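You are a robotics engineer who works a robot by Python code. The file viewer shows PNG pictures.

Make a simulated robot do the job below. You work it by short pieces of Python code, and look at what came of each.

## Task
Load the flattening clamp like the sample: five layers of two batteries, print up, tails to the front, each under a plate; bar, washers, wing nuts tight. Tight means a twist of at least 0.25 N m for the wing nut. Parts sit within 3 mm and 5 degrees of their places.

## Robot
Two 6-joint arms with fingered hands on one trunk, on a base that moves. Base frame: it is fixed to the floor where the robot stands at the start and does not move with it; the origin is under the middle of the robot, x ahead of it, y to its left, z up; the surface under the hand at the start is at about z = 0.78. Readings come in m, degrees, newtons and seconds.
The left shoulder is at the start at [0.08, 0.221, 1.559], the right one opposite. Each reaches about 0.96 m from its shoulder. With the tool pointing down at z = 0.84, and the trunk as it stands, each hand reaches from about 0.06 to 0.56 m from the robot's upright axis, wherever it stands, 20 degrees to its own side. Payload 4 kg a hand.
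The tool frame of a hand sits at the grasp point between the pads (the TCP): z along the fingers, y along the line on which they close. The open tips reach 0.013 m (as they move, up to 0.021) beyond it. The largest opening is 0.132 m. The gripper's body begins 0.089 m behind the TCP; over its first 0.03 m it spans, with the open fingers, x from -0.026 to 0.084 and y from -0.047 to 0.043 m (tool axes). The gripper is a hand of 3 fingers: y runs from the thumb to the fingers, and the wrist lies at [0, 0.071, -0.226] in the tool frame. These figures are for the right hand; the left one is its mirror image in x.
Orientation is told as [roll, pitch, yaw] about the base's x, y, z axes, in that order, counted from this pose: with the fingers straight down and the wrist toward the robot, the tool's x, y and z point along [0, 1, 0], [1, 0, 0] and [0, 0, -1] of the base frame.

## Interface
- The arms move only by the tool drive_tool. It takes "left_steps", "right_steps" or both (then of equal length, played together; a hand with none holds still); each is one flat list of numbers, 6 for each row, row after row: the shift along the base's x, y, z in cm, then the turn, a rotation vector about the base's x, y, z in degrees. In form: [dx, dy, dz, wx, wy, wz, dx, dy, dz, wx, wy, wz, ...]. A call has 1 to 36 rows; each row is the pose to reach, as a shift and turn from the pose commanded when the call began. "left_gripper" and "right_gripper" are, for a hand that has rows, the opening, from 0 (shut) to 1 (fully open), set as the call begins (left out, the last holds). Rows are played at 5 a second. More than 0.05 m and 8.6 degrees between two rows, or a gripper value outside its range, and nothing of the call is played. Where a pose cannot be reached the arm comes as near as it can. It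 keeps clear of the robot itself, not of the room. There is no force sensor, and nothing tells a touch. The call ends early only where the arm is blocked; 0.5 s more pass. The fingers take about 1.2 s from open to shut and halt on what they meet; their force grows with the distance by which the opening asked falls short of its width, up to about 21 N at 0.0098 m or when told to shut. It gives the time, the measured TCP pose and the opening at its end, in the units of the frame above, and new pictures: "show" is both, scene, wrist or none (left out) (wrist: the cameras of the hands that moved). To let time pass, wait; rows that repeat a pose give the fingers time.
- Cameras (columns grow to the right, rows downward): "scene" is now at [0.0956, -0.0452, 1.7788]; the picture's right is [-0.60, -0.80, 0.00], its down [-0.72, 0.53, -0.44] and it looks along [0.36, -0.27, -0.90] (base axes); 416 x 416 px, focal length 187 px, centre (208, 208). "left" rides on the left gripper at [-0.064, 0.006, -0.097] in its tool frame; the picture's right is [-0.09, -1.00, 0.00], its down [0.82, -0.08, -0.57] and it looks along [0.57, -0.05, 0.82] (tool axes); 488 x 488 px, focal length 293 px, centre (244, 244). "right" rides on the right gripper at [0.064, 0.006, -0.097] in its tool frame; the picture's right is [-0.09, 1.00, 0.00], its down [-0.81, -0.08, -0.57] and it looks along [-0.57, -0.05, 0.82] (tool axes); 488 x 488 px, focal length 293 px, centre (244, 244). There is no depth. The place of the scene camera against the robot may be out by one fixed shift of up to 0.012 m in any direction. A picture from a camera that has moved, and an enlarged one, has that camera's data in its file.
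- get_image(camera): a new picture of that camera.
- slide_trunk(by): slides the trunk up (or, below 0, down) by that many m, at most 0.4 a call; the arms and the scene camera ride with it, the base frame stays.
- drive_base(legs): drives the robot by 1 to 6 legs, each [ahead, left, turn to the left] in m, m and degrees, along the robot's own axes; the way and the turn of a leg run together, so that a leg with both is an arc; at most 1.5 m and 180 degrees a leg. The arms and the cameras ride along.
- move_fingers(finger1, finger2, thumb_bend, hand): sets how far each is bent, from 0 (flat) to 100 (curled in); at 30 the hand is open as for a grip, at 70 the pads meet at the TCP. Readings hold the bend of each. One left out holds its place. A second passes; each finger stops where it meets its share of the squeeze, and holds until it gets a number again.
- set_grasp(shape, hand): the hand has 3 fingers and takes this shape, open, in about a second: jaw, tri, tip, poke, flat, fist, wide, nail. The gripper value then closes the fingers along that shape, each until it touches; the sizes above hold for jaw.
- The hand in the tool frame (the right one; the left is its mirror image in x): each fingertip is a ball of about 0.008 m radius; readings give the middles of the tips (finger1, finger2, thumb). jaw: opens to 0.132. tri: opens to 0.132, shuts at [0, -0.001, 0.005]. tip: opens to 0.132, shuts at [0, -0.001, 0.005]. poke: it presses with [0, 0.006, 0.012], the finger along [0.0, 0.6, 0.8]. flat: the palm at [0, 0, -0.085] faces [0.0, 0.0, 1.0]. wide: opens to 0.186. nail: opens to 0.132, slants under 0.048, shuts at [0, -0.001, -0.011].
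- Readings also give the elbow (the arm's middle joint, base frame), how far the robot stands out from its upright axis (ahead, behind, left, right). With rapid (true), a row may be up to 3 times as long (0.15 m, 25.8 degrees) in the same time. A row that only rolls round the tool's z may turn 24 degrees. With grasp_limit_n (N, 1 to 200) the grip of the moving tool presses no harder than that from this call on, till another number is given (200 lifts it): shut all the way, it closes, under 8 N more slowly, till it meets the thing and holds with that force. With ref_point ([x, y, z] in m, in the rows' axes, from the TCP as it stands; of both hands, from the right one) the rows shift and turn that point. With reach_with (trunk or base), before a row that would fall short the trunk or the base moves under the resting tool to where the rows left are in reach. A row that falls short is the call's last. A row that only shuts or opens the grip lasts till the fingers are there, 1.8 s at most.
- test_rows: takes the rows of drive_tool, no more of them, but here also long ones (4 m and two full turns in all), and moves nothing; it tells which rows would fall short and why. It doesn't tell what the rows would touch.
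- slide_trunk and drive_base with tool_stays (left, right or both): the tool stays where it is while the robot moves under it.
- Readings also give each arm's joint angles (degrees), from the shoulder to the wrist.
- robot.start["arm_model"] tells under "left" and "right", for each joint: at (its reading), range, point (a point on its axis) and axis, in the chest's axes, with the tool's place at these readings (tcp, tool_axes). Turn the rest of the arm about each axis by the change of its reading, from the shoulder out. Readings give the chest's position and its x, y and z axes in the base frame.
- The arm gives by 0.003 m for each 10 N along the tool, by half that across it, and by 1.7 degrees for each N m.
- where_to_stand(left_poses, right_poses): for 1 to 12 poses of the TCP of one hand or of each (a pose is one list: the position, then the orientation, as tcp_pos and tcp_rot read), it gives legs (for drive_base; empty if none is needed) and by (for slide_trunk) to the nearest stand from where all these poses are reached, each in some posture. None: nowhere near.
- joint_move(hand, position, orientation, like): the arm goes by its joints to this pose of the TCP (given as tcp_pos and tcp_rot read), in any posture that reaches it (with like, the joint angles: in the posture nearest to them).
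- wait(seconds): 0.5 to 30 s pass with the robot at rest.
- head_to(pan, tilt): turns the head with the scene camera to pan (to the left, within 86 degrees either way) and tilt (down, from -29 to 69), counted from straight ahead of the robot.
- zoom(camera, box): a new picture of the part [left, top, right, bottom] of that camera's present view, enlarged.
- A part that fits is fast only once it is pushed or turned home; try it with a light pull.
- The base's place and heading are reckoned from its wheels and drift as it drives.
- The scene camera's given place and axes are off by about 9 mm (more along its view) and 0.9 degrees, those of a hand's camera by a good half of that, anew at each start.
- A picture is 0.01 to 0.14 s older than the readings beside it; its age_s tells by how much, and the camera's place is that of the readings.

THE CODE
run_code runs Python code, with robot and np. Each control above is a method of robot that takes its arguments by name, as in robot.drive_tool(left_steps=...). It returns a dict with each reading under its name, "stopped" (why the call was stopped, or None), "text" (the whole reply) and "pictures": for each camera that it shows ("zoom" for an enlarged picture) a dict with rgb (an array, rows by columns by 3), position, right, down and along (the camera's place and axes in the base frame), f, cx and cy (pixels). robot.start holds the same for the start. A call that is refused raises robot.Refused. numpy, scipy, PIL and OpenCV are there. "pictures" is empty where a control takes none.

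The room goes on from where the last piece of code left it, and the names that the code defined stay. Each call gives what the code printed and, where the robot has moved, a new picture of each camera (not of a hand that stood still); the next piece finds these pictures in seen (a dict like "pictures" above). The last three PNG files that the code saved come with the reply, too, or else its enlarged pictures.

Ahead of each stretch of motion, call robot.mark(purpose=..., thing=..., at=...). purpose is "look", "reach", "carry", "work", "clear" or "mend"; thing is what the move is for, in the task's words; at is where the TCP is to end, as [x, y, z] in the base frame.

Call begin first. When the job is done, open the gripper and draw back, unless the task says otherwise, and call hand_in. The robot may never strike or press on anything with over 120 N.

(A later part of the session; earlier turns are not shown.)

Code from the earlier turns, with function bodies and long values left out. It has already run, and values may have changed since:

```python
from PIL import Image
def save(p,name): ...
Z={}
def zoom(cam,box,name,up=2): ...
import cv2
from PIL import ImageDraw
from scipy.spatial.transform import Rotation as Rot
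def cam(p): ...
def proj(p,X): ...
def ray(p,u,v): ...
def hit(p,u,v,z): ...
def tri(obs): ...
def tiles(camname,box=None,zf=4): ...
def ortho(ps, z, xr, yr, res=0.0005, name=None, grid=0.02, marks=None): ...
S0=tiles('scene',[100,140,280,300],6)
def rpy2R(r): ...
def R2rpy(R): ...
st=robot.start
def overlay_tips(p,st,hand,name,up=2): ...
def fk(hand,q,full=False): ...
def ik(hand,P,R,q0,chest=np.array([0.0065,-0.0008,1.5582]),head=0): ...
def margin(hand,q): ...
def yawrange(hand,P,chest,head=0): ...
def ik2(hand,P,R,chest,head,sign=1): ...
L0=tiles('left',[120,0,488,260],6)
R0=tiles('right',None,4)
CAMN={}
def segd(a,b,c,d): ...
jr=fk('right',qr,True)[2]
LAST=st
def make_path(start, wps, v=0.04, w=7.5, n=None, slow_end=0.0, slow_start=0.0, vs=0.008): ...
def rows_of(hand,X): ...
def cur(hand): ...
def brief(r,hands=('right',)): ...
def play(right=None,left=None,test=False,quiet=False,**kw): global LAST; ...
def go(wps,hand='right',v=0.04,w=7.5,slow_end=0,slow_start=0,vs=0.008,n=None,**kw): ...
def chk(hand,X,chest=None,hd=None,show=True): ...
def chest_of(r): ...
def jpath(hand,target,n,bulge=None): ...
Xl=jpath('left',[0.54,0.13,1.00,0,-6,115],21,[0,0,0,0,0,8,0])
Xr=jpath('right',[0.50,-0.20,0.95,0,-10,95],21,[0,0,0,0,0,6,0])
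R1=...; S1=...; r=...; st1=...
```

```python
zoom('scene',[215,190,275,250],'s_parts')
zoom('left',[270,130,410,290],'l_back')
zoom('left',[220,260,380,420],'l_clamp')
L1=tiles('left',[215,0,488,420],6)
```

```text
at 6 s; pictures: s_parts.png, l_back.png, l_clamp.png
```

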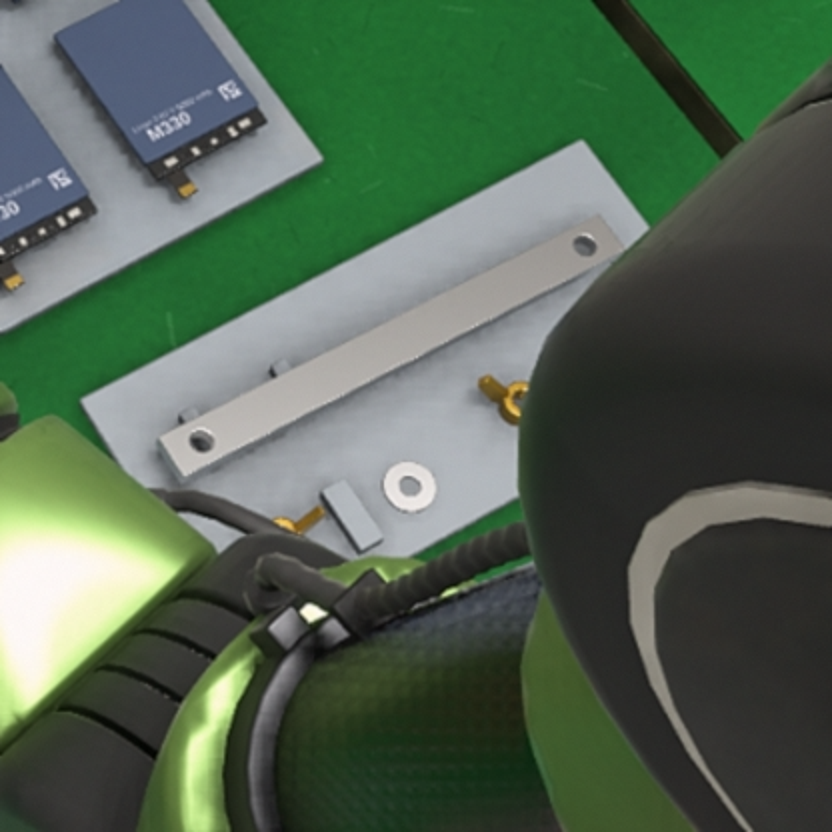

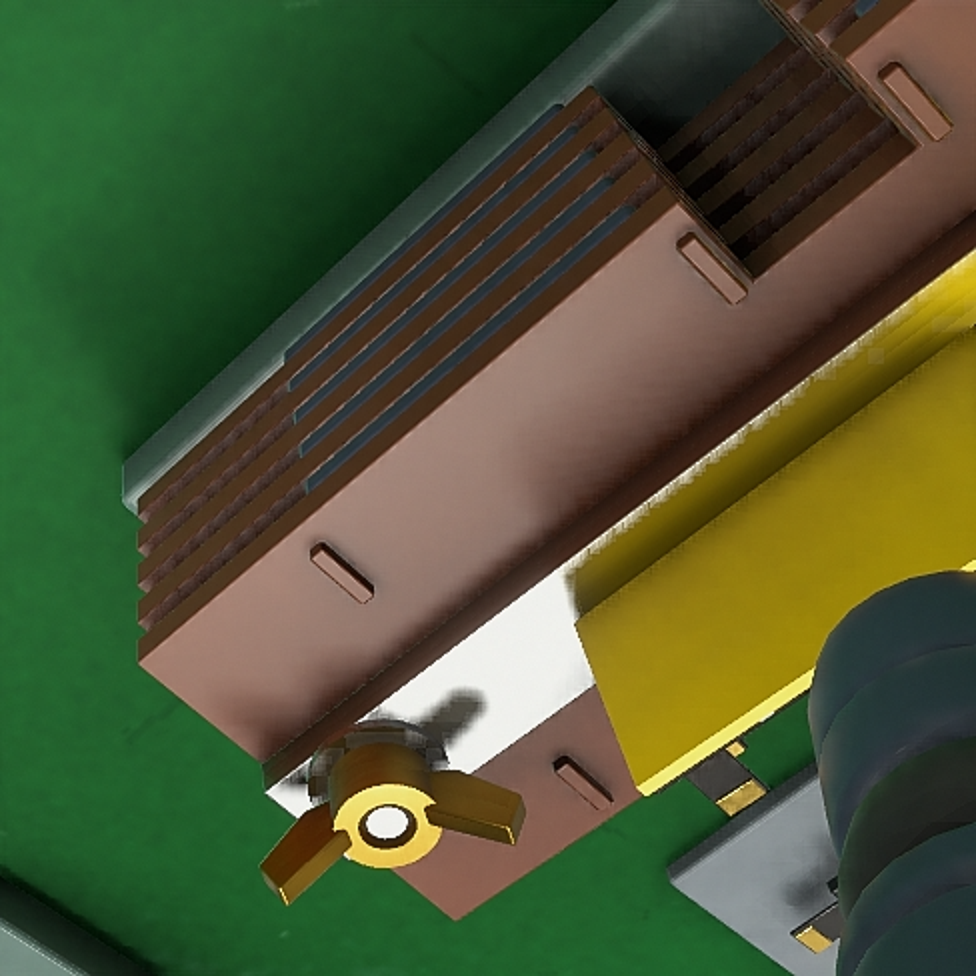

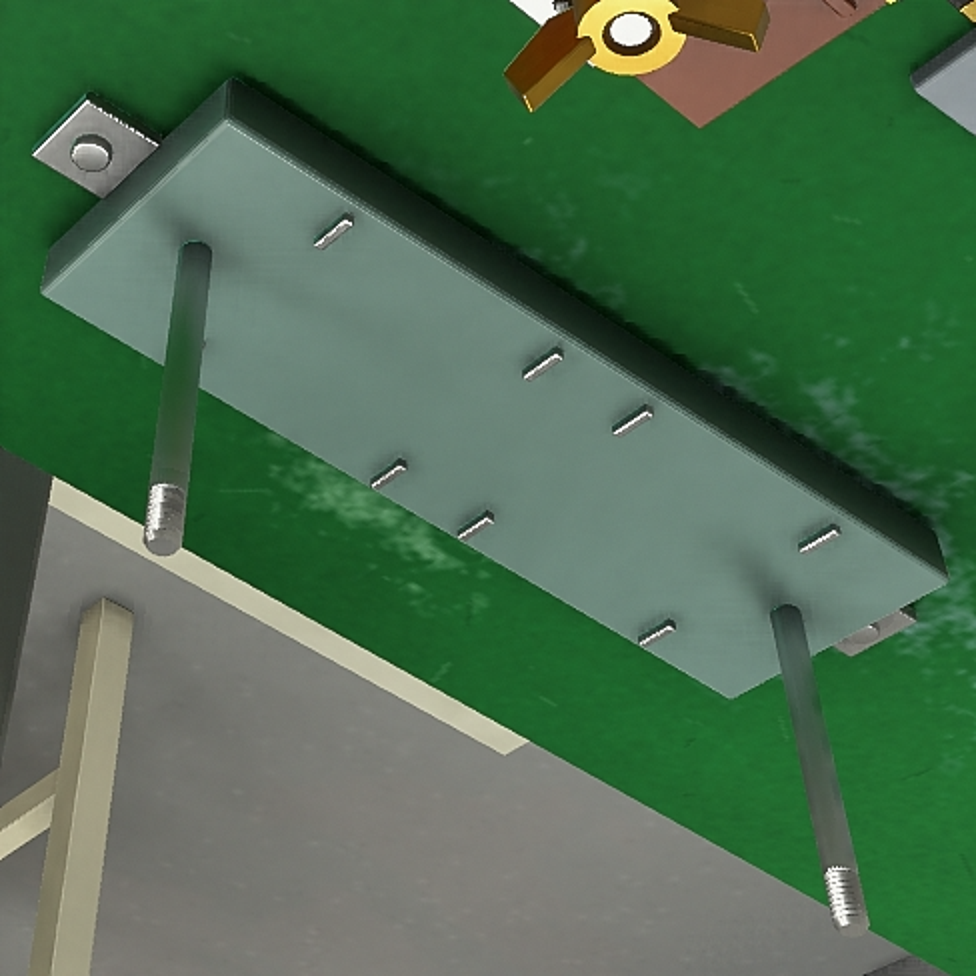

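```python
FS=np.array([0.0,-0.355,1.37]); FH=12.
def equiv(x):
    # pose x (world, for the planned stand) as a pose for the present stand
    Rz=Rot.from_euler('z',-FH,degrees=True); x=np.array(x,float)
    return np.r_[Rz.apply(x[:3]-FS)+np.array([0,0,1.558]),x[3],x[4],x[5]-FH]
C=np.array([0.33,0.29,0.99]); a=np.array([0.32,0.0,0.78])-C; a/=np.linalg.norm(a)
up=np.array([0,0,1.])-a*a[2]; up/=np.linalg.norm(up)
dn=Rot.from_rotvec(a*np.radians(22)).apply(up); rt=np.cross(dn,a)
R=np.array([rt,dn,a]).T@CAMN['left'][1].T; P=C-R@CAMN['left'][0]
Lpark=np.r_[P,R2rpy(R)]; print(np.round(Lpark,3),np.round(equiv(Lpark),3))
q,ok,rel=ik2('left',P,R,FS,FH); jl=fk('left',q,True)[2]; print(np.round(q),round(min(segd(jl[3],jl[5],jr[3],jr[5]),segd(jl[1],jl[3],jr[3],jr[5])),3))
for X in ([0.33,0.025,0.86],[0.31,-0.18,0.86],[0.31,-0.18,0.93]): print(proj(dict(position=C,right=rt,down=dn,along=a,f=293.2,cx=244,cy=244),X))
Rh=[0.49,-0.16,0.93,0,0,170]
for ch,hd in (([0,0,1.558],0),([0,-0.355,1.558],12),(FS,FH)): chk('right',[np.array(Rh)],ch,hd)
Xl=jpath('left',equiv(Lpark),16); Xr=jpath('right',Rh,16)
print(np.round(Xl[::3],3)); print(np.round(Xr[::3],3))
r=play(Xr,Xl,test=True)
```

```text
[  0.327   0.197   0.921  15.267  19.085 159.28 ] [  0.435   0.472   1.109  15.267  19.085 147.28 ]
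[  54.   15.    0.   96.   65. -108.  121.] 0.159
[271.40959085 287.25825666]
[282.69218955 346.25473553]
[301.46981426 393.37066983]
right [19] last q [ -12   -4    0   96  -17  -55 -153]
right [45] last q [ -42   21    0   64  -38  -70 -108]
right [21] last q [ -41   23    0   93  -35  -94 -126]
[[  0.541   0.138   1.002   0.61   -5.507 115.827]
 [  0.542   0.209   1.019   5.487  -0.952 122.939]
 [  0.532   0.282   1.041   9.578   4.118 129.998]
 [  0.509   0.355   1.064  12.648   9.469 136.719]
 [  0.472   0.424   1.089  14.601  14.965 142.981]
 [  0.435   0.472   1.109  15.267  19.085 147.28 ]]
[[  0.499  -0.198   0.949  -0.012 -10.26   96.845]
 [  0.492  -0.184   0.942  -0.668 -11.588 112.993]
 [  0.487  -0.174   0.936  -1.762 -10.981 129.347]
 [  0.484  -0.168   0.931  -2.369  -8.359 145.011]
 [  0.486  -0.163   0.929  -1.691  -4.037 159.684]
 [  0.49   -0.16    0.93    0.      0.    170.   ]]
every row is in reach
left fingertips at the last pose, as now bent (base frame): [[0.381, 0.518, 1.078], [0.367, 0.5, 1.084], [0.492, 0.433, 1.131]]
right fingertips at the last pose, as now bent (base frame): [[0.414, -0.158, 0.926], [0.418, -0.135, 0.926], [0.563, -0.173, 0.927]]
at 6 s; pictures: scene
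```

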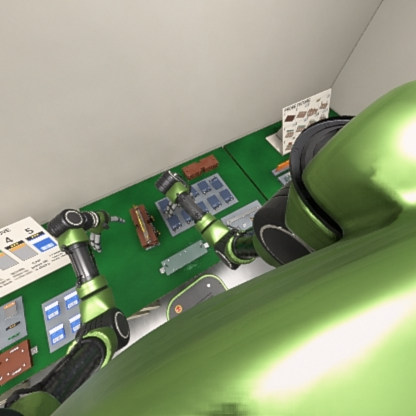

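```python
robot.mark(purpose='reach',thing='first battery',at=Rh[:3])
r=play(Xr,Xl); st2=r
R2=tiles('right',None,4)
def cam_in_tool(r,h,t):
    P=np.array(r[h+'_tcp_pos']); R=rpy2R(r[h+'_tcp_rot']); M=np.array([t['right'],t['down'],t['along']]).T
    print(h,np.round(R.T@(np.array(t['position'])-P),4),np.round(np.degrees(Rot.from_matrix((R.T@M)@CAMN[h][1].T).as_rotvec()),2))
cam_in_tool(r,'right',R2[0])
S2=tiles('scene',[100,140,280,300],6)
ortho(R2,0.79,(0.25,0.75),(-0.25,0.15),0.0005,'o_r',0.05);
# test the reach over the clamp as it would be from the planned stand
E=[equiv(x) for x in ([0.51,-0.14,0.90,0,0,174.7],[0.325,-0.03,0.90,0,0,174.7],[0.325,-0.03,0.80,0,0,174.7],[0.315,-0.125,0.90,0,0,174.7],[0.315,-0.125,0.80,0,0,174.7],[0.31,-0.18,0.86,0,0,174.7],[0.47,-0.51,0.87,0,0,174.7],[0.47,-0.51,0.79,0,0,174.7],[0.745,-0.48,0.86,0,0,174.7],[0.745,-0.48,0.785,0,0,174.7],[0.64,-0.15,0.79,0,0,174.7],[0.32,-0.48,0.79,0,0,174.7])]
play(np.array(E),test=True);
```

```text
right t 10.1 pos [ 0.4885 -0.1598  0.9319] rot [-0.1, 0.1, 170.1] err mm [-1.5  0.2  1.9] deg [ 0.08 -0.12  0.1 ] w 0.1323 q [-12.0, -5.6, 0.0, 98.0, -16.9, -55.6, -153.0] chest z 1.5586 stopped None
left t 10.1 pos [0.431  0.472  1.1092] rot [15.1, 19.1, 147.1] err mm [-3.7  0.2  0.4] deg [ 0.12 -0.1  -0.13] w 0.132 q [54.8, 13.8, 0.0, 97.5, 65.3, -109.4, 120.5] chest z 1.5586 stopped None
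right [ 0.0646  0.0066 -0.0966] [ 0.03 -0.01  0.04]
every row is in reach
right fingertips at the last pose, as now bent (base frame): [[0.212, -0.178, 0.974], [0.219, -0.155, 0.974], [0.358, -0.211, 0.975]]
at 10 s; pictures: scene, right, left, o_r.png
```

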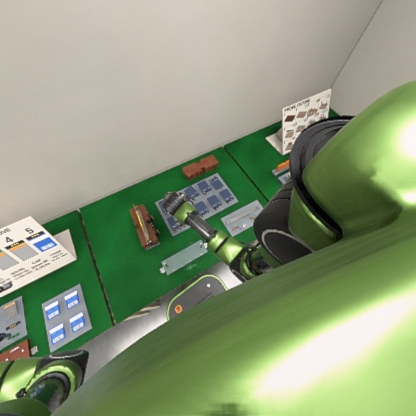

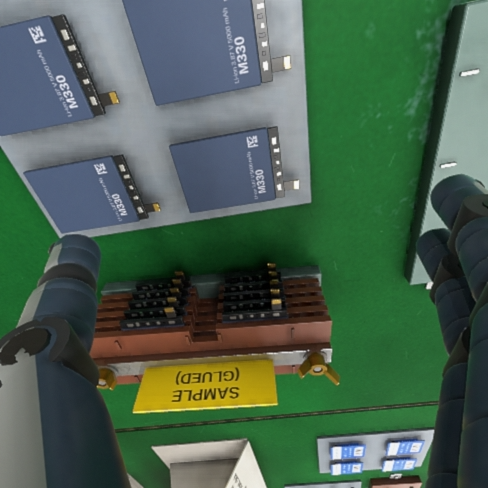

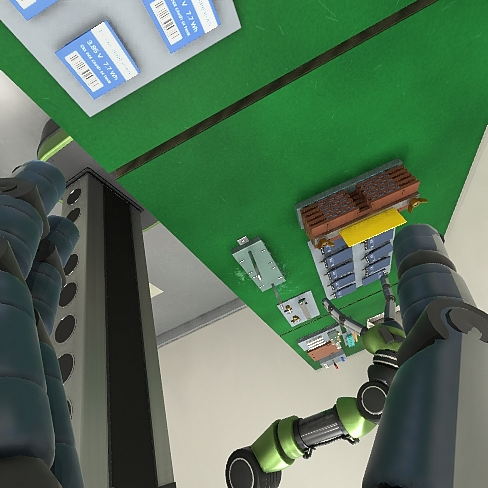

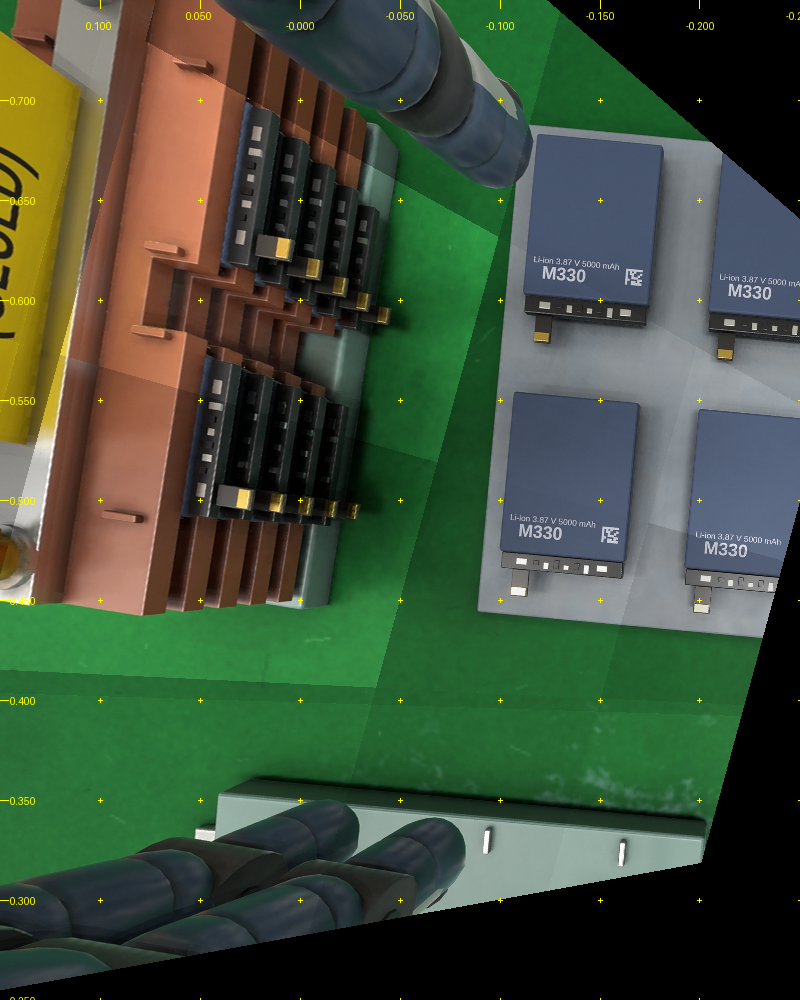

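```python
L2=tiles('left',[220,150,440,400],6)
zoom('right',[35,215,116,296],'r_thumb')
zoom('right',[407,165,488,275],'r_fing')
zoom('left',[310,265,410,365],'l_hand')
for n in('r_thumb','r_fing'): print(n,Z[n]['rgb'].shape,Z[n]['f'],Z[n]['cx'],Z[n]['cy'])
```

```text
r_thumb (488, 488, 3) 1766.5 1259.2 174.7
r_fing (488, 488, 3) 1300.8 -594.5 350.5
at 10 s; pictures: r_thumb.png, r_fing.png, l_hand.png
```

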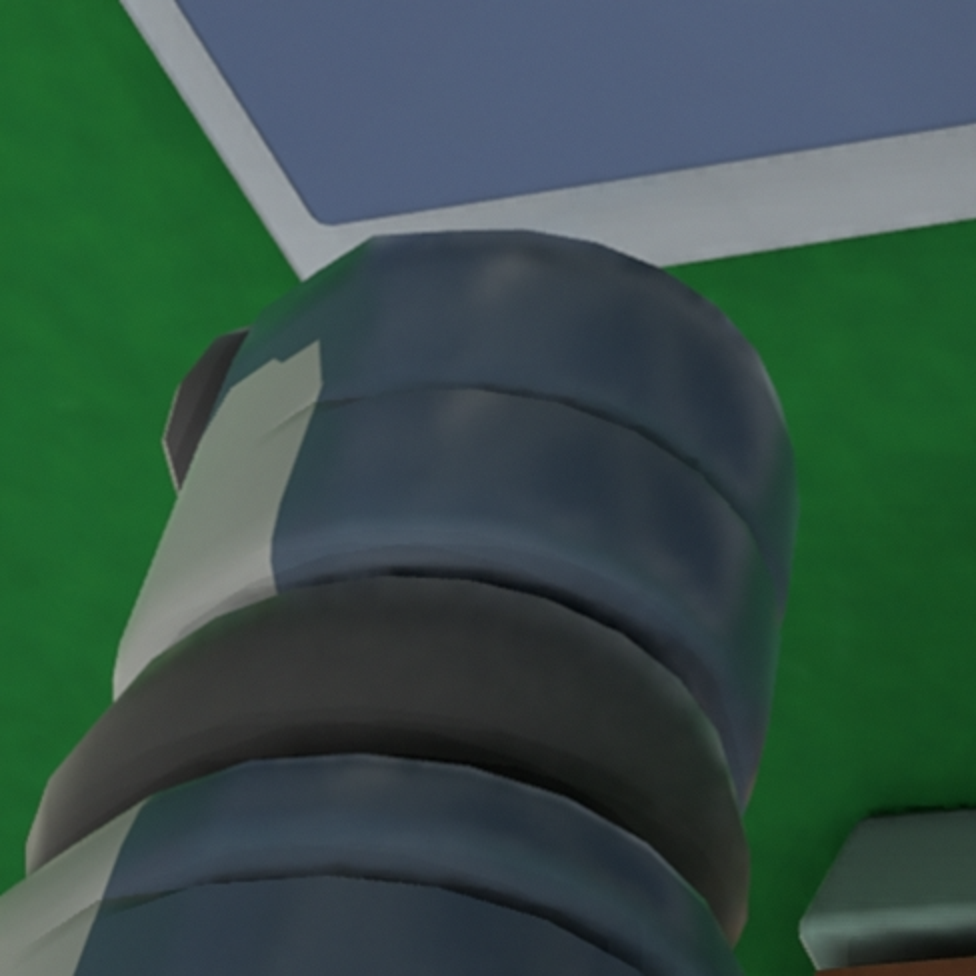

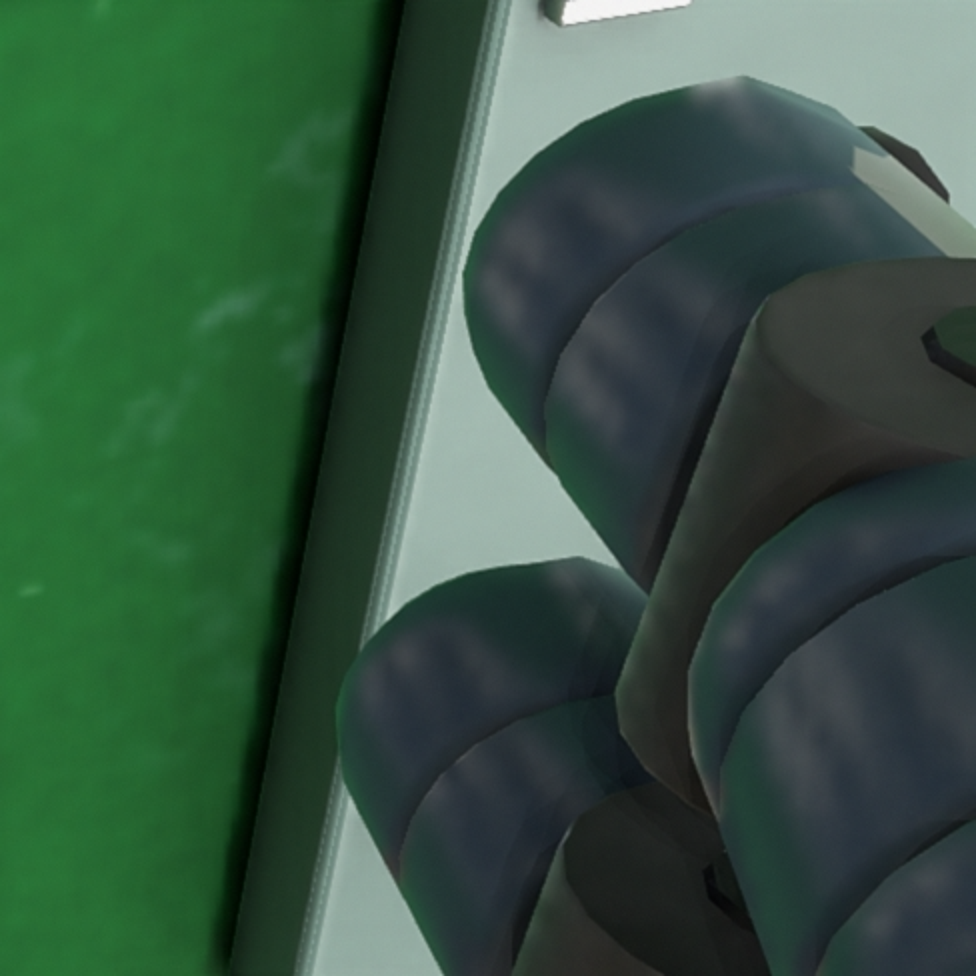

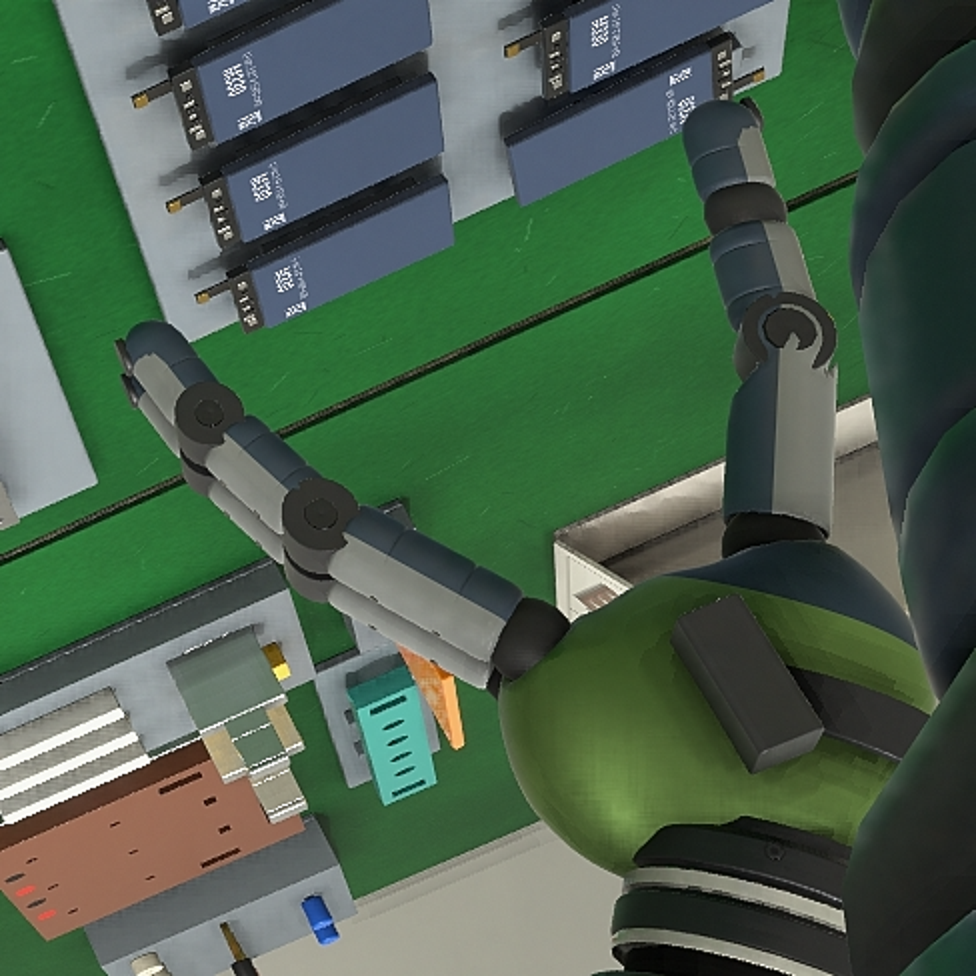

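```python
def patch(ps,c,yaw,z,xr,yr,res):
    # top view in a frame at c turned by yaw; up=+x', left=+y'
    if isinstance(ps,dict): ps=[ps]
    H=int(round((xr[1]-xr[0])/res)); W=int(round((yr[1]-yr[0])/res))
    xs=xr[1]-(np.arange(H)+.5)*res; ys=yr[1]-(np.arange(W)+.5)*res
    A,B=np.meshgrid(xs,ys,indexing='ij'); cs,sn=np.cos(np.radians(yaw)),np.sin(np.radians(yaw))
    X=np.stack([c[0]+cs*A-sn*B,c[1]+sn*A+cs*B,np.full((H,W),z)],-1)
    out=np.zeros((H,W,3),np.float32); have=np.zeros((H,W),bool); cand=[]
    for p in ps:
        uv=proj(p,X); im=np.asarray(p['rgb']).astype(np.float32)
        m=(((X-np.asarray(p['position']))@np.asarray(p['along']))>0.01)&(uv[...,0]>1)&(uv[...,0]<im.shape[1]-1)&(uv[...,1]>1)&(uv[...,1]<im.shape[0]-1)
        if m.any(): cand.append((p['f'],m.sum(),m,cv2.remap(im,(uv[...,0]-.5).astype(np.float32),(uv[...,1]-.5).astype(np.float32),cv2.INTER_CUBIC)))
    cand.sort(key=lambda t:t[:2])
    for i,(f,n,m,w) in enumerate(cand):
        if i==0: ref=w; refm=m
        else:
            mm=m&refm
            if mm.sum()>50: w=w*(ref[mm].mean(0)/np.maximum(w[mm].mean(0),1))
        out[m]=w[m]; have|=m
    def toW(u,v):
        a=xr[1]-(v+.5)*res; b=yr[1]-(u+.5)*res
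        return np.array([c[0]+cs*a-sn*b,c[1]+sn*a+cs*b,z])
    return np.clip(out,0,255),toW,have
def showp(im,name,xr,yr,res,step=0.01,lines=None):
    I=Image.fromarray(np.clip(im,0,255).astype(np.uint8)); D=ImageDraw.Draw(I)
    for x in np.arange(np.ceil(xr[0]/step)*step,xr[1],step):
        v=(xr[1]-x)/res; D.line([0,v,8,v],fill='yellow'); D.text((10,v-5),'%.0f'%(x*1000),fill='yellow')
        for y in np.arange(np.ceil(yr[0]/step)*step,yr[1],step):
            u=(yr[1]-y)/res; D.line([u-1,v,u+1,v],fill='yellow'); D.line([u,v-1,u,v+1],fill='yellow')
    for y in np.arange(np.ceil(yr[0]/step)*step,yr[1],step):
        u=(yr[1]-y)/res; D.line([u,0,u,8],fill='yellow'); D.text((u-8,10),'%.0f'%(y*1000),fill='yellow')
    for L in lines or []: D.line([((yr[1]-q[1])/res,(xr[1]-q[0])/res) for q in L],fill='red')
    if name: I.save(name+'.png')
    return I
xr=(-0.07,0.05); yr=(-0.045,0.045)
im,toW,hv=patch(R2,(0.511,-0.135),-5.3,0.79,xr,yr,0.000125); showp(im,'b_t',xr,yr,0.000125);
```

```text
at 10 s; pictures: b_t.png
```

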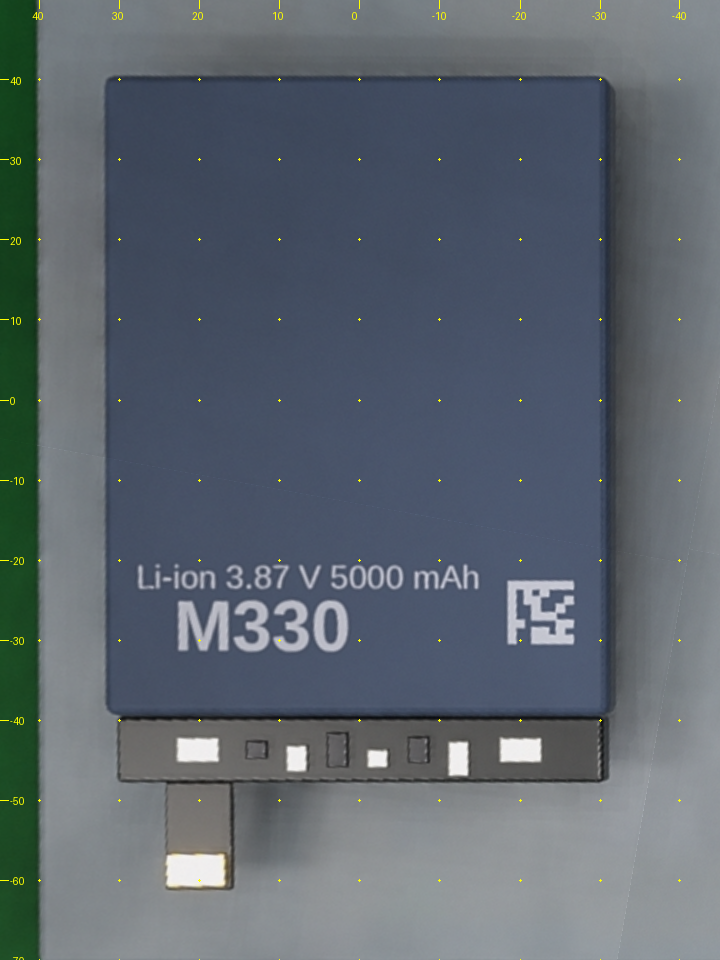

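```python
RES=0.0002
TX=(-0.036,-0.017); TY=(-0.029,0.029)
def gray(im): 
    g=cv2.cvtColor(im.astype(np.float32),cv2.COLOR_RGB2GRAY); return g
c0=np.array([0.511,-0.135])+Rot.from_euler('z',-5.3,degrees=True).apply([0.0004,0.0007,0])[:2]
TEMPL=gray(patch(R2,c0,-5.3,0.79,TX,TY,RES)[0])
KP=np.array([[-0.027,0.018],[-0.027,-0.022]])
def find_print(ps,c,yaw,z,srch=0.02,blur=1.0,yaws=(0,),mode=cv2.MOTION_AFFINE):
    xr=(TX[0]-srch,TX[1]+srch); yr=(TY[0]-srch,TY[1]+srch); best=None
    T=cv2.GaussianBlur(TEMPL,(0,0),blur)
    for dy in yaws:
        im,toW,hv=patch(ps,c,yaw+dy,z,xr,yr,RES); g=gray(im)
        s=cv2.matchTemplate(cv2.GaussianBlur(g,(0,0),4),cv2.GaussianBlur(T,(0,0),4),cv2.TM_CCOEFF_NORMED); _,mx,_,loc=cv2.minMaxLoc(s)
        if best is None or mx>best[0]: best=(mx,loc,g,toW)
    mx,loc,g,toW=best
    Wm=np.array([[1,0,loc[0]],[0,1,loc[1]]],np.float32)
    try:
        for b in (4,1.2):
            cc,Wm=cv2.findTransformECC(cv2.GaussianBlur(T,(0,0),b),cv2.GaussianBlur(g,(0,0),b),Wm,mode,(3,100,1e-6),None,1)
    except cv2.error: return None,0
    def tw(a,b):
        u=(TY[1]-b)/RES-.5; v=(TX[1]-a)/RES-.5; q=Wm@np.array([u,v,1]); return toW(q[0],q[1])
    return np.array([tw(*k) for k in KP]),cc
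ex=np.array([np.cos(np.radians(-5.3)),np.sin(np.radians(-5.3))]); ey=np.array([-ex[1],ex[0]])
BAT={}
for row in (0,1):
    for col in range(5): BAT[(row,col)]=[np.array([0.511,-0.135])+row*0.13*ex-col*0.092*ey,-5.3]
BAT[(1,2)][1]=7; BAT[(1,4)][1]=178; BAT[(1,4)][0]=BAT[(1,4)][0]-0.021*ex
VIEWS={'R0':('right',R0,st),'R1':('right',R1,st1),'R2':('right',R2,st2),'L0':('left',L0,st),'L2':('left',L2,st2),'S0':('scene',S0,st),'S1':('scene',S1,st1),'S2':('scene',S2,st2)}
OBS=[]
for vn,(h,ps,r) in VIEWS.items():
    for k,(c,yaw) in BAT.items():
        cc_=c+(np.array([0.025,0.015]) if h=='scene' else 0)
        pts_,cc=find_print(ps,cc_,yaw,0.79,0.018,2.5 if h=='scene' or vn=='L2' else 1.0,(-4,0,4) if k in((1,2),(1,4)) else (0,))
        if pts_ is not None and cc>0.85:
            print(vn,k,round(cc,3),np.round(pts_[:,:2].ravel(),4),round(np.linalg.norm(pts_[0]-pts_[1])*1000,2))
            for i in (0,1): OBS.append((vn,(k,i),proj(ps[0],pts_[i])))
```

```text
R0 (0, 1) 0.988 [ 0.4808 -0.2186  0.477  -0.2584] 39.98
R0 (0, 2) 0.992 [ 0.472  -0.3113  0.4683 -0.3512] 40.06
R0 (0, 3) 0.985 [ 0.4633 -0.4042  0.4595 -0.444 ] 40.07
R0 (0, 4) 0.975 [ 0.4545 -0.4971  0.4507 -0.5371] 40.14
R0 (1, 1) 0.988 [ 0.6092 -0.2305  0.6055 -0.2702] 39.91
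R0 (1, 2) 0.989 [ 0.5991 -0.3291  0.6032 -0.3688] 39.94
R0 (1, 3) 0.979 [ 0.5918 -0.4157  0.5882 -0.4555] 40.01
R0 (1, 4) 0.975 [ 0.613  -0.5374  0.6146 -0.4973] 40.04
R1 (0, 0) 0.991 [ 0.4979 -0.1125  0.4942 -0.1522] 39.89
R1 (0, 1) 0.996 [ 0.4893 -0.205   0.4856 -0.2449] 40.03
R1 (0, 2) 0.986 [ 0.4807 -0.2979  0.477  -0.338 ] 40.18
R1 (1, 0) 0.99 [ 0.6267 -0.1243  0.6231 -0.1641] 39.99
R1 (1, 1) 0.994 [ 0.6183 -0.2171  0.6147 -0.2571] 40.13
R2 (0, 0) 0.997 [ 0.4862 -0.1139  0.4825 -0.1537] 40.0
R2 (1, 0) 0.988 [ 0.6151 -0.1257  0.6114 -0.1656] 40.11
R2 (1, 1) 0.987 [ 0.6064 -0.2186  0.6027 -0.2585] 40.08
S0 (0, 0) 0.973 [ 0.5075 -0.11    0.5032 -0.1478] 38.04
S0 (0, 1) 0.974 [ 0.4976 -0.198   0.4934 -0.2357] 37.93
S0 (1, 0) 0.974 [ 0.6305 -0.1231  0.6261 -0.161 ] 38.16
S1 (0, 0) 0.973 [ 0.5075 -0.11    0.5033 -0.1478] 38.04
S1 (0, 3) 0.96 [ 0.478  -0.3733  0.4738 -0.4109] 37.79
S1 (0, 4) 0.959 [ 0.4682 -0.4606  0.464  -0.4982] 37.74
S1 (1, 3) 0.952 [ 0.6005 -0.3868  0.5962 -0.4244] 37.83
S1 (1, 4) 0.952 [ 0.6185 -0.5022  0.6207 -0.4645] 37.76
S2 (0, 2) 0.964 [ 0.4878 -0.2858  0.4836 -0.3234] 37.88
S2 (0, 3) 0.969 [ 0.478  -0.3733  0.4737 -0.4109] 37.83
S2 (0, 4) 0.964 [ 0.4682 -0.4607  0.464  -0.4981] 37.65
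S2 (1, 2) 0.959 [ 0.609  -0.3049  0.6122 -0.3427] 37.95
S2 (1, 3) 0.96 [ 0.6004 -0.3868  0.5962 -0.4244] 37.85
S2 (1, 4) 0.959 [ 0.6185 -0.5023  0.6207 -0.4645] 37.84
at 10 s; pictures: none, as the robot has not moved
```

```python
from scipy.optimize import least_squares
def Mof(p):
    U,_,Vt=np.linalg.svd(np.array([p['right'],p['down'],p['along']]).T); return U@Vt
NOM={'right':np.array([0.0635,0.0064,-0.0968]),'left':np.array([-0.0643,0.0058,-0.0966])}
def tcp_est(h,p,r):
    # mean of the TCP reading and of the one implied by the picture's camera pose
    Ra=rpy2R(r[h+'_tcp_rot']); Rb=Mof(p)@CAMN[h][1].T
    R=Rot.from_matrix([Ra,Rb]).mean().as_matrix()
    P=(np.array(r[h+'_tcp_pos'])+np.array(p['position'])-R@NOM[h])/2
    return P,R
def cam_from(h,P,R,m,p):
    M=R@CAMN[h][1]@Rot.from_rotvec(m[3:6]).as_matrix()
    return dict(position=P+R@(NOM[h]+m[:3]),right=M[:,0],down=M[:,1],along=M[:,2],f=p['f'],cx=p['cx'],cy=p['cy'],rgb=p.get('rgb'))
# tip outlines (pixels of the 2x enlarged zooms)
TIPO=[('r_thumb',2,[(430,230),(520,230),(600,245),(670,274),(725,315),(765,365),(790,440),(797,500)]),
      ('r_fing',0,[(490,390),(468,330),(464,280),(476,235),(520,172),(580,125),(640,97),(735,76)]),
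      ('r_fing',1,[(347,785),(336,715),(350,675),(400,612),(460,578),(520,563),(575,557)])]
def run_ba(usetips=True):
    vs=list(VIEWS); keys=sorted(set(o[1] for o in OBS)); 
    x0=np.r_[np.zeros(6+6+6*len(vs)),0.008,np.concatenate([hit(VIEWS[[o for o in OBS if o[1]==k][0][0]][1][0],*[o for o in OBS if o[1]==k][0][2],0.80)[:2] for k in keys]),0.80,0,0]
    def cams(x):
        out={}
        for i,vn in enumerate(vs):
            h,ps,r=VIEWS[vn]; e=x[12+6*i:18+6*i]; p=ps[0]
            if h=='scene':
                M=Rot.from_rotvec(e[3:]).as_matrix()@Mof(p)@Rot.from_rotvec(x[9:12]).as_matrix()
                out[vn]=dict(position=np.array(p['position'])+x[6:9]+e[:3],right=M[:,0],down=M[:,1],along=M[:,2],f=p['f'],cx=p['cx'],cy=p['cy'])
            elif h=='right':
                P,R=tcp_est(h,p,r); out[vn]=cam_from(h,P+e[:3],Rot.from_rotvec(e[3:]).as_matrix()@R,x[:6],p)
        return out
    o=12+6*len(vs)
    def f(x,det=False):
        C=cams(x); res=[]
        for vn,k,uv in OBS:
            j=keys.index(k); xy=x[o+1+2*j:o+3+2*j]; X=np.r_[xy,x[-3]+x[-2]*(xy[0]-.55)+x[-1]*(xy[1]+.3)]
            res+=list((proj(C[vn],X)-uv)/(0.04 if vn[0]=='S' else 0.1))
        n1=len(res)
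        c=cam_from('right',np.zeros(3),np.eye(3),x[:6],R2[0])
        for nm,ti,pp in TIPO:
            z=dict(c); z.update(f=Z[nm]['f'],cx=Z[nm]['cx'],cy=Z[nm]['cy'])
            for u,v in pp: res.append((np.linalg.norm(np.cross(np.array(st['right_fingertips'][ti])-c['position'],ray(z,u/2,v/2)))-x[o])/(0.001 if usetips else 1))
        n2=len(res)
        res+=list(x[:3]/0.005)+list(x[3:6]/0.009)+list(x[6:9]/0.012)+list(x[9:12]/0.015)+[(x[o]-0.008)/0.0007,x[-2]/0.001,x[-1]/0.001]
        for i in range(len(vs)): res+=list(x[12+6*i:15+6*i]/0.0006)+list(x[15+6*i:18+6*i]/0.0015)
        res=np.array(res)
        return (res[:n1],res[n1:n2]) if det else res
    s=least_squares(f,x0,x_scale=0.001); x=s.x
    cov=np.linalg.inv(s.jac.T@s.jac); sd=np.sqrt(np.diag(cov)); a,b=f(x,True)
    print('rms',np.sqrt((a**2).mean()).round(2),'tips',np.round(b*(1 if usetips else 1000),1))
    print('mount mm',np.round(x[:3]*1000,2),np.round(sd[:3]*1000,2),'deg',np.round(np.degrees(x[3:6]),2),np.round(np.degrees(sd[3:6]),2),'tip r',x[o].round(4))
    print('scene',np.round(x[6:9]*1000,1),np.round(np.degrees(x[9:12]),2),'z',x[-3:].round(4),sd[-3].round(4))
    for i,vn in enumerate(vs): print(vn,np.round(x[12+6*i:15+6*i]*1000,2),np.round(np.degrees(x[15+6*i:18+6*i]),2))
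    pts3={k:np.r_[x[o+1+2*j:o+3+2*j],x[-3]] for j,k in enumerate(keys)}
    print('kp dist',np.round([np.linalg.norm(pts3[(k,0)]-pts3[(k,1)])*1000 for k in BAT if (k,0) in pts3],2))
    return x,cams(x),pts3
run_ba(False); xba,CBA,PBA=run_ba(True)
```

```text
rms 0.07 tips [-0.2 -1.  -1.5 -1.5 -1.4 -1.1 -0.6  0.1  1.7  0.8  0.1 -0.6 -1.7 -2.5 -2.7 -2.3  0.7 -0.1 -0.7 -1.6 -2.  -2.  -1.5]
mount mm [ 2.32 -6.45  0.87] [0.67 0.68 3.67] deg [0.14 0.02 0.3 ] [0.08 0.21 0.3 ] tip r 0.008
scene [ 2.9 -8.5 -0.8] [-0.17  0.59 -0.9 ] z [ 0.8052  0.     -0.    ] 0.0036
R0 [ 0.05 -0.13 -0.02] [-0.01 -0.02  0.01]
R1 [-0.3   0.06 -0.11] [-0.    0.02  0.01]
R2 [0.24 0.09 0.14] [ 0.01 -0.01 -0.01]
L0 [ 0. -0.  0.] [ 0. -0. -0.]
L2 [-0. -0. -0.] [0. 0. 0.]
S0 [-0.   -0.   -0.01] [-0.  0.  0.]
S1 [-0.01 -0.    0.02] [-0.  0.  0.]
S2 [ 0.02 -0.02 -0.01] [-0.  0. -0.]
kp dist [37.29 37.31 37.32 37.3  37.29 37.32 37.33 37.31 37.29 37.31]
rms 0.08 tips [ 0.5  0.1 -0.1 -0.1 -0.   0.1  0.1  0.3  0.7  0.4  0.2  0.  -0.4 -0.6 -0.8 -0.6 -0.   0.1  0.1  0.   0.   0.1  0.3]
mount mm [ 3.05 -6.68  3.08] [0.4  0.47 1.06] deg [ 0.14  0.22 -0.02] [0.08 0.15 0.18] tip r 0.0082
scene [  0.3 -10.9  -0.9] [-0.15  0.41 -1.22] z [ 0.8023  0.0001 -0.0001] 0.0016
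R0 [ 0.13 -0.12  0.04] [-0.   -0.03 -0.01]
R1 [-0.08 -0.41 -0.19] [-0.03  0.03  0.  ]
R2 [-0.05  0.56  0.15] [ 0.03  0.   -0.01]
L0 [-0.  0. -0.] [ 0.  0. -0.]
L2 [ 0.  0. -0.] [-0. -0.  0.]
S0 [-0.   -0.   -0.01] [-0.    0.    0.01]
S1 [-0.01 -0.01  0.01] [-0.    0.01  0.  ]
S2 [ 0.02 -0.02 -0.  ] [-0.  0. -0.]
kp dist [37.4  37.42 37.44 37.41 37.39 37.44 37.45 37.42 37.4  37.41]
at 10 s; pictures: none, as the robot has not moved
```

```python
MNT={'right':xba[:6].copy(),'left':np.zeros(6)}
SCN=xba[6:12].copy()
def fix(ps,h,r):
    if isinstance(ps,dict): ps=[ps]
    if h=='scene':
        M=Mof(ps[0])@Rot.from_rotvec(SCN[3:]).as_matrix()
        return [dict(p,position=np.array(ps[0]['position'])+SCN[:3],right=M[:,0],down=M[:,1],along=M[:,2]) for p in ps]
    P,R=tcp_est(h,ps[0],r)
    return [cam_from(h,P,R,MNT[h],p) for p in ps]
def withcam(ps,c): return [dict(p,position=c['position'],right=c['right'],down=c['down'],along=c['along']) for p in ps]
R0c,R1c,R2c=withcam(R0,CBA['R0']),withcam(R1,CBA['R1']),withcam(R2,CBA['R2'])
S2c=withcam(S2,CBA['S2']); S1c=withcam(S1,CBA['S1'])
for k in BAT:
    if (k,0) in PBA:
        a,b=PBA[(k,0)],PBA[(k,1)]; d=(a-b)[:2]; yaw=np.degrees(np.arctan2(-d[0],d[1])); print(k,np.round(a,4),round(yaw,2))
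xr=(-0.06,0.06); yr=(-0.135,0.135)
ims=[]
for ps,z in ((S2c,0.795),):
    im,_,_=patch(ps,(0.325,-0.085),-5.3,z,xr,yr,0.00025); showp(im,'c1',xr,yr,0.00025)
xr=(-0.07,0.07); yr=(-0.16,0.16)
im,_,_=patch(S2c,(0.30,-0.495),-5.3,0.79,xr,yr,0.0003); showp(im,'c2',xr,yr,0.0003)
xr=(-0.06,0.06); yr=(-0.135,0.135)
im,_,_=patch(S2c,(0.745,-0.495),-5.3,0.822,xr,yr,0.00025); I1=showp(im,None,xr,yr,0.00025)
im,_,_=patch(R0c,(0.745,-0.495),-5.3,0.822,xr,yr,0.00025); I2=showp(im,None,xr,yr,0.00025)
Image.fromarray(np.vstack([np.array(I1),np.array(I2)])).save('c3.png')
```

```text
(0, 0) [ 0.4903 -0.1243  0.8023] -5.15
(0, 1) [ 0.4824 -0.211   0.8023] -5.15
(0, 2) [ 0.4746 -0.2977  0.8023] -5.14
(0, 3) [ 0.4667 -0.3845  0.8023] -5.18
(0, 4) [ 0.4588 -0.4712  0.8023] -5.17
(1, 0) [ 0.6107 -0.1351  0.8023] -5.13
(1, 1) [ 0.6028 -0.2219  0.8023] -5.13
(1, 2) [ 0.5936 -0.3144  0.8023] 6.05
(1, 3) [ 0.587  -0.3954  0.8023] -5.16
(1, 4) [ 0.6071 -0.5092  0.8023] 177.89
at 10 s; pictures: c1.png, c2.png, c3.png
```

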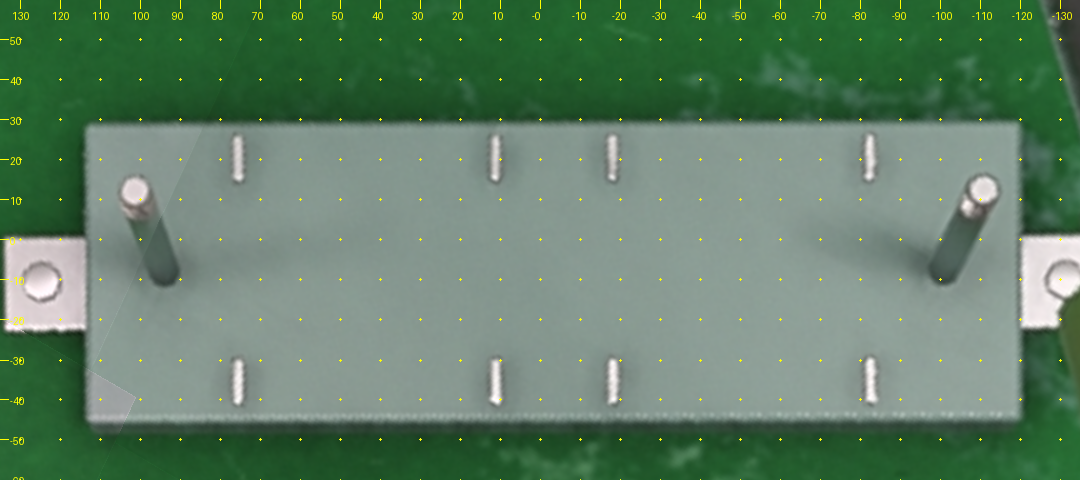

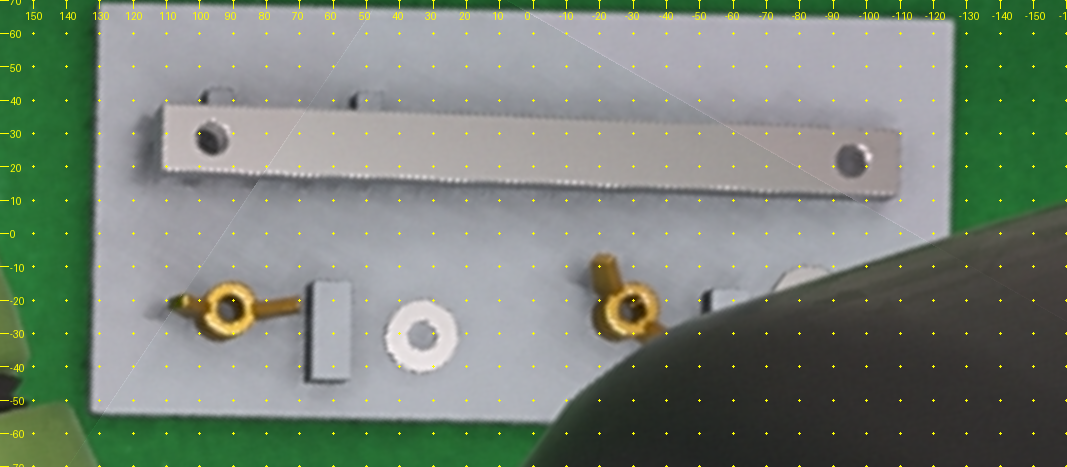

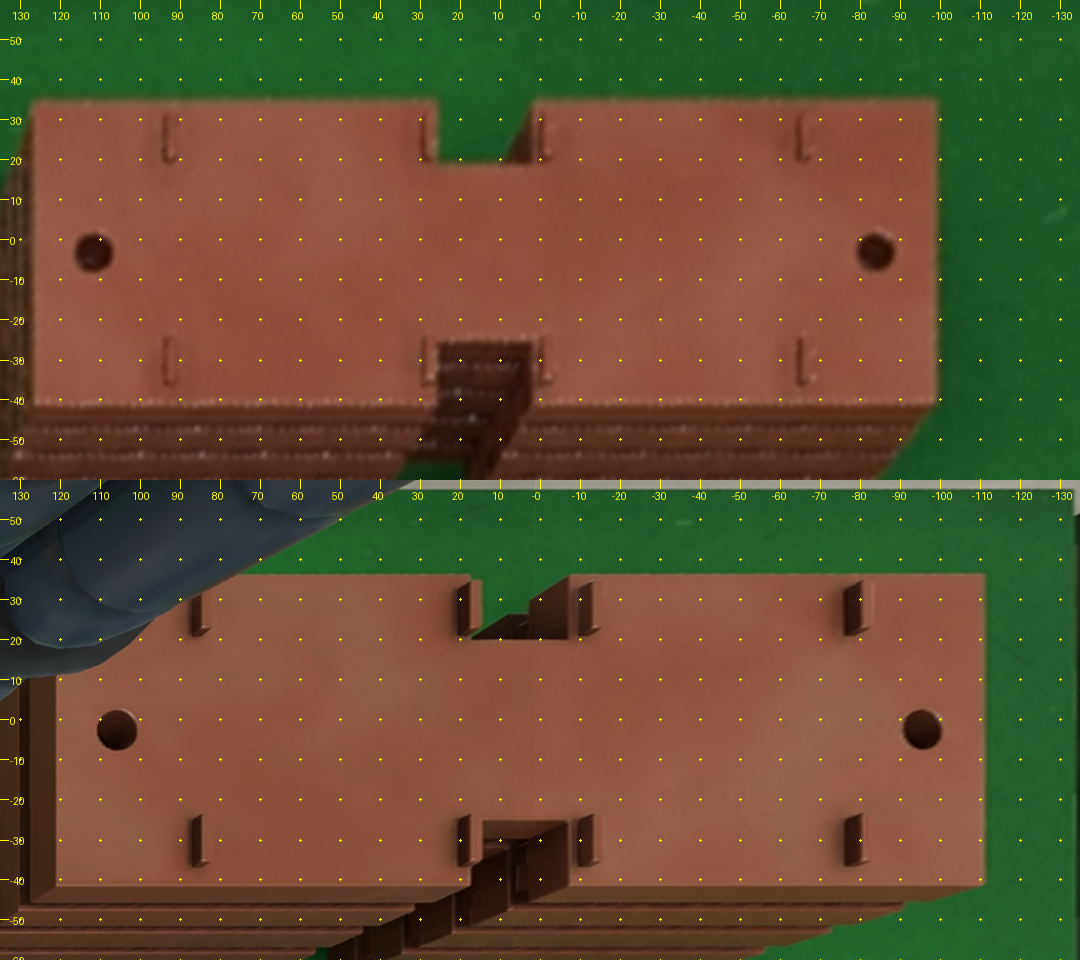

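```python
Sl=fix(tiles('scene',[150,215,290,335],6),'scene',None)
ortho(Sl,0.0,(0.0,0.4),(-0.8,0.35),0.001,'o_floor',0.05);
ortho(Sl,0.25,(0.0,0.4),(-0.8,0.35),0.001,'o_floor2',0.05);
zoom('left',[20,100,200,280],'l_base')
print(st2['stands out'])
```

```text
[0.575, 0.29, 0.664, 0.304]
at 10 s; pictures: o_floor.png, o_floor2.png, l_base.png
```

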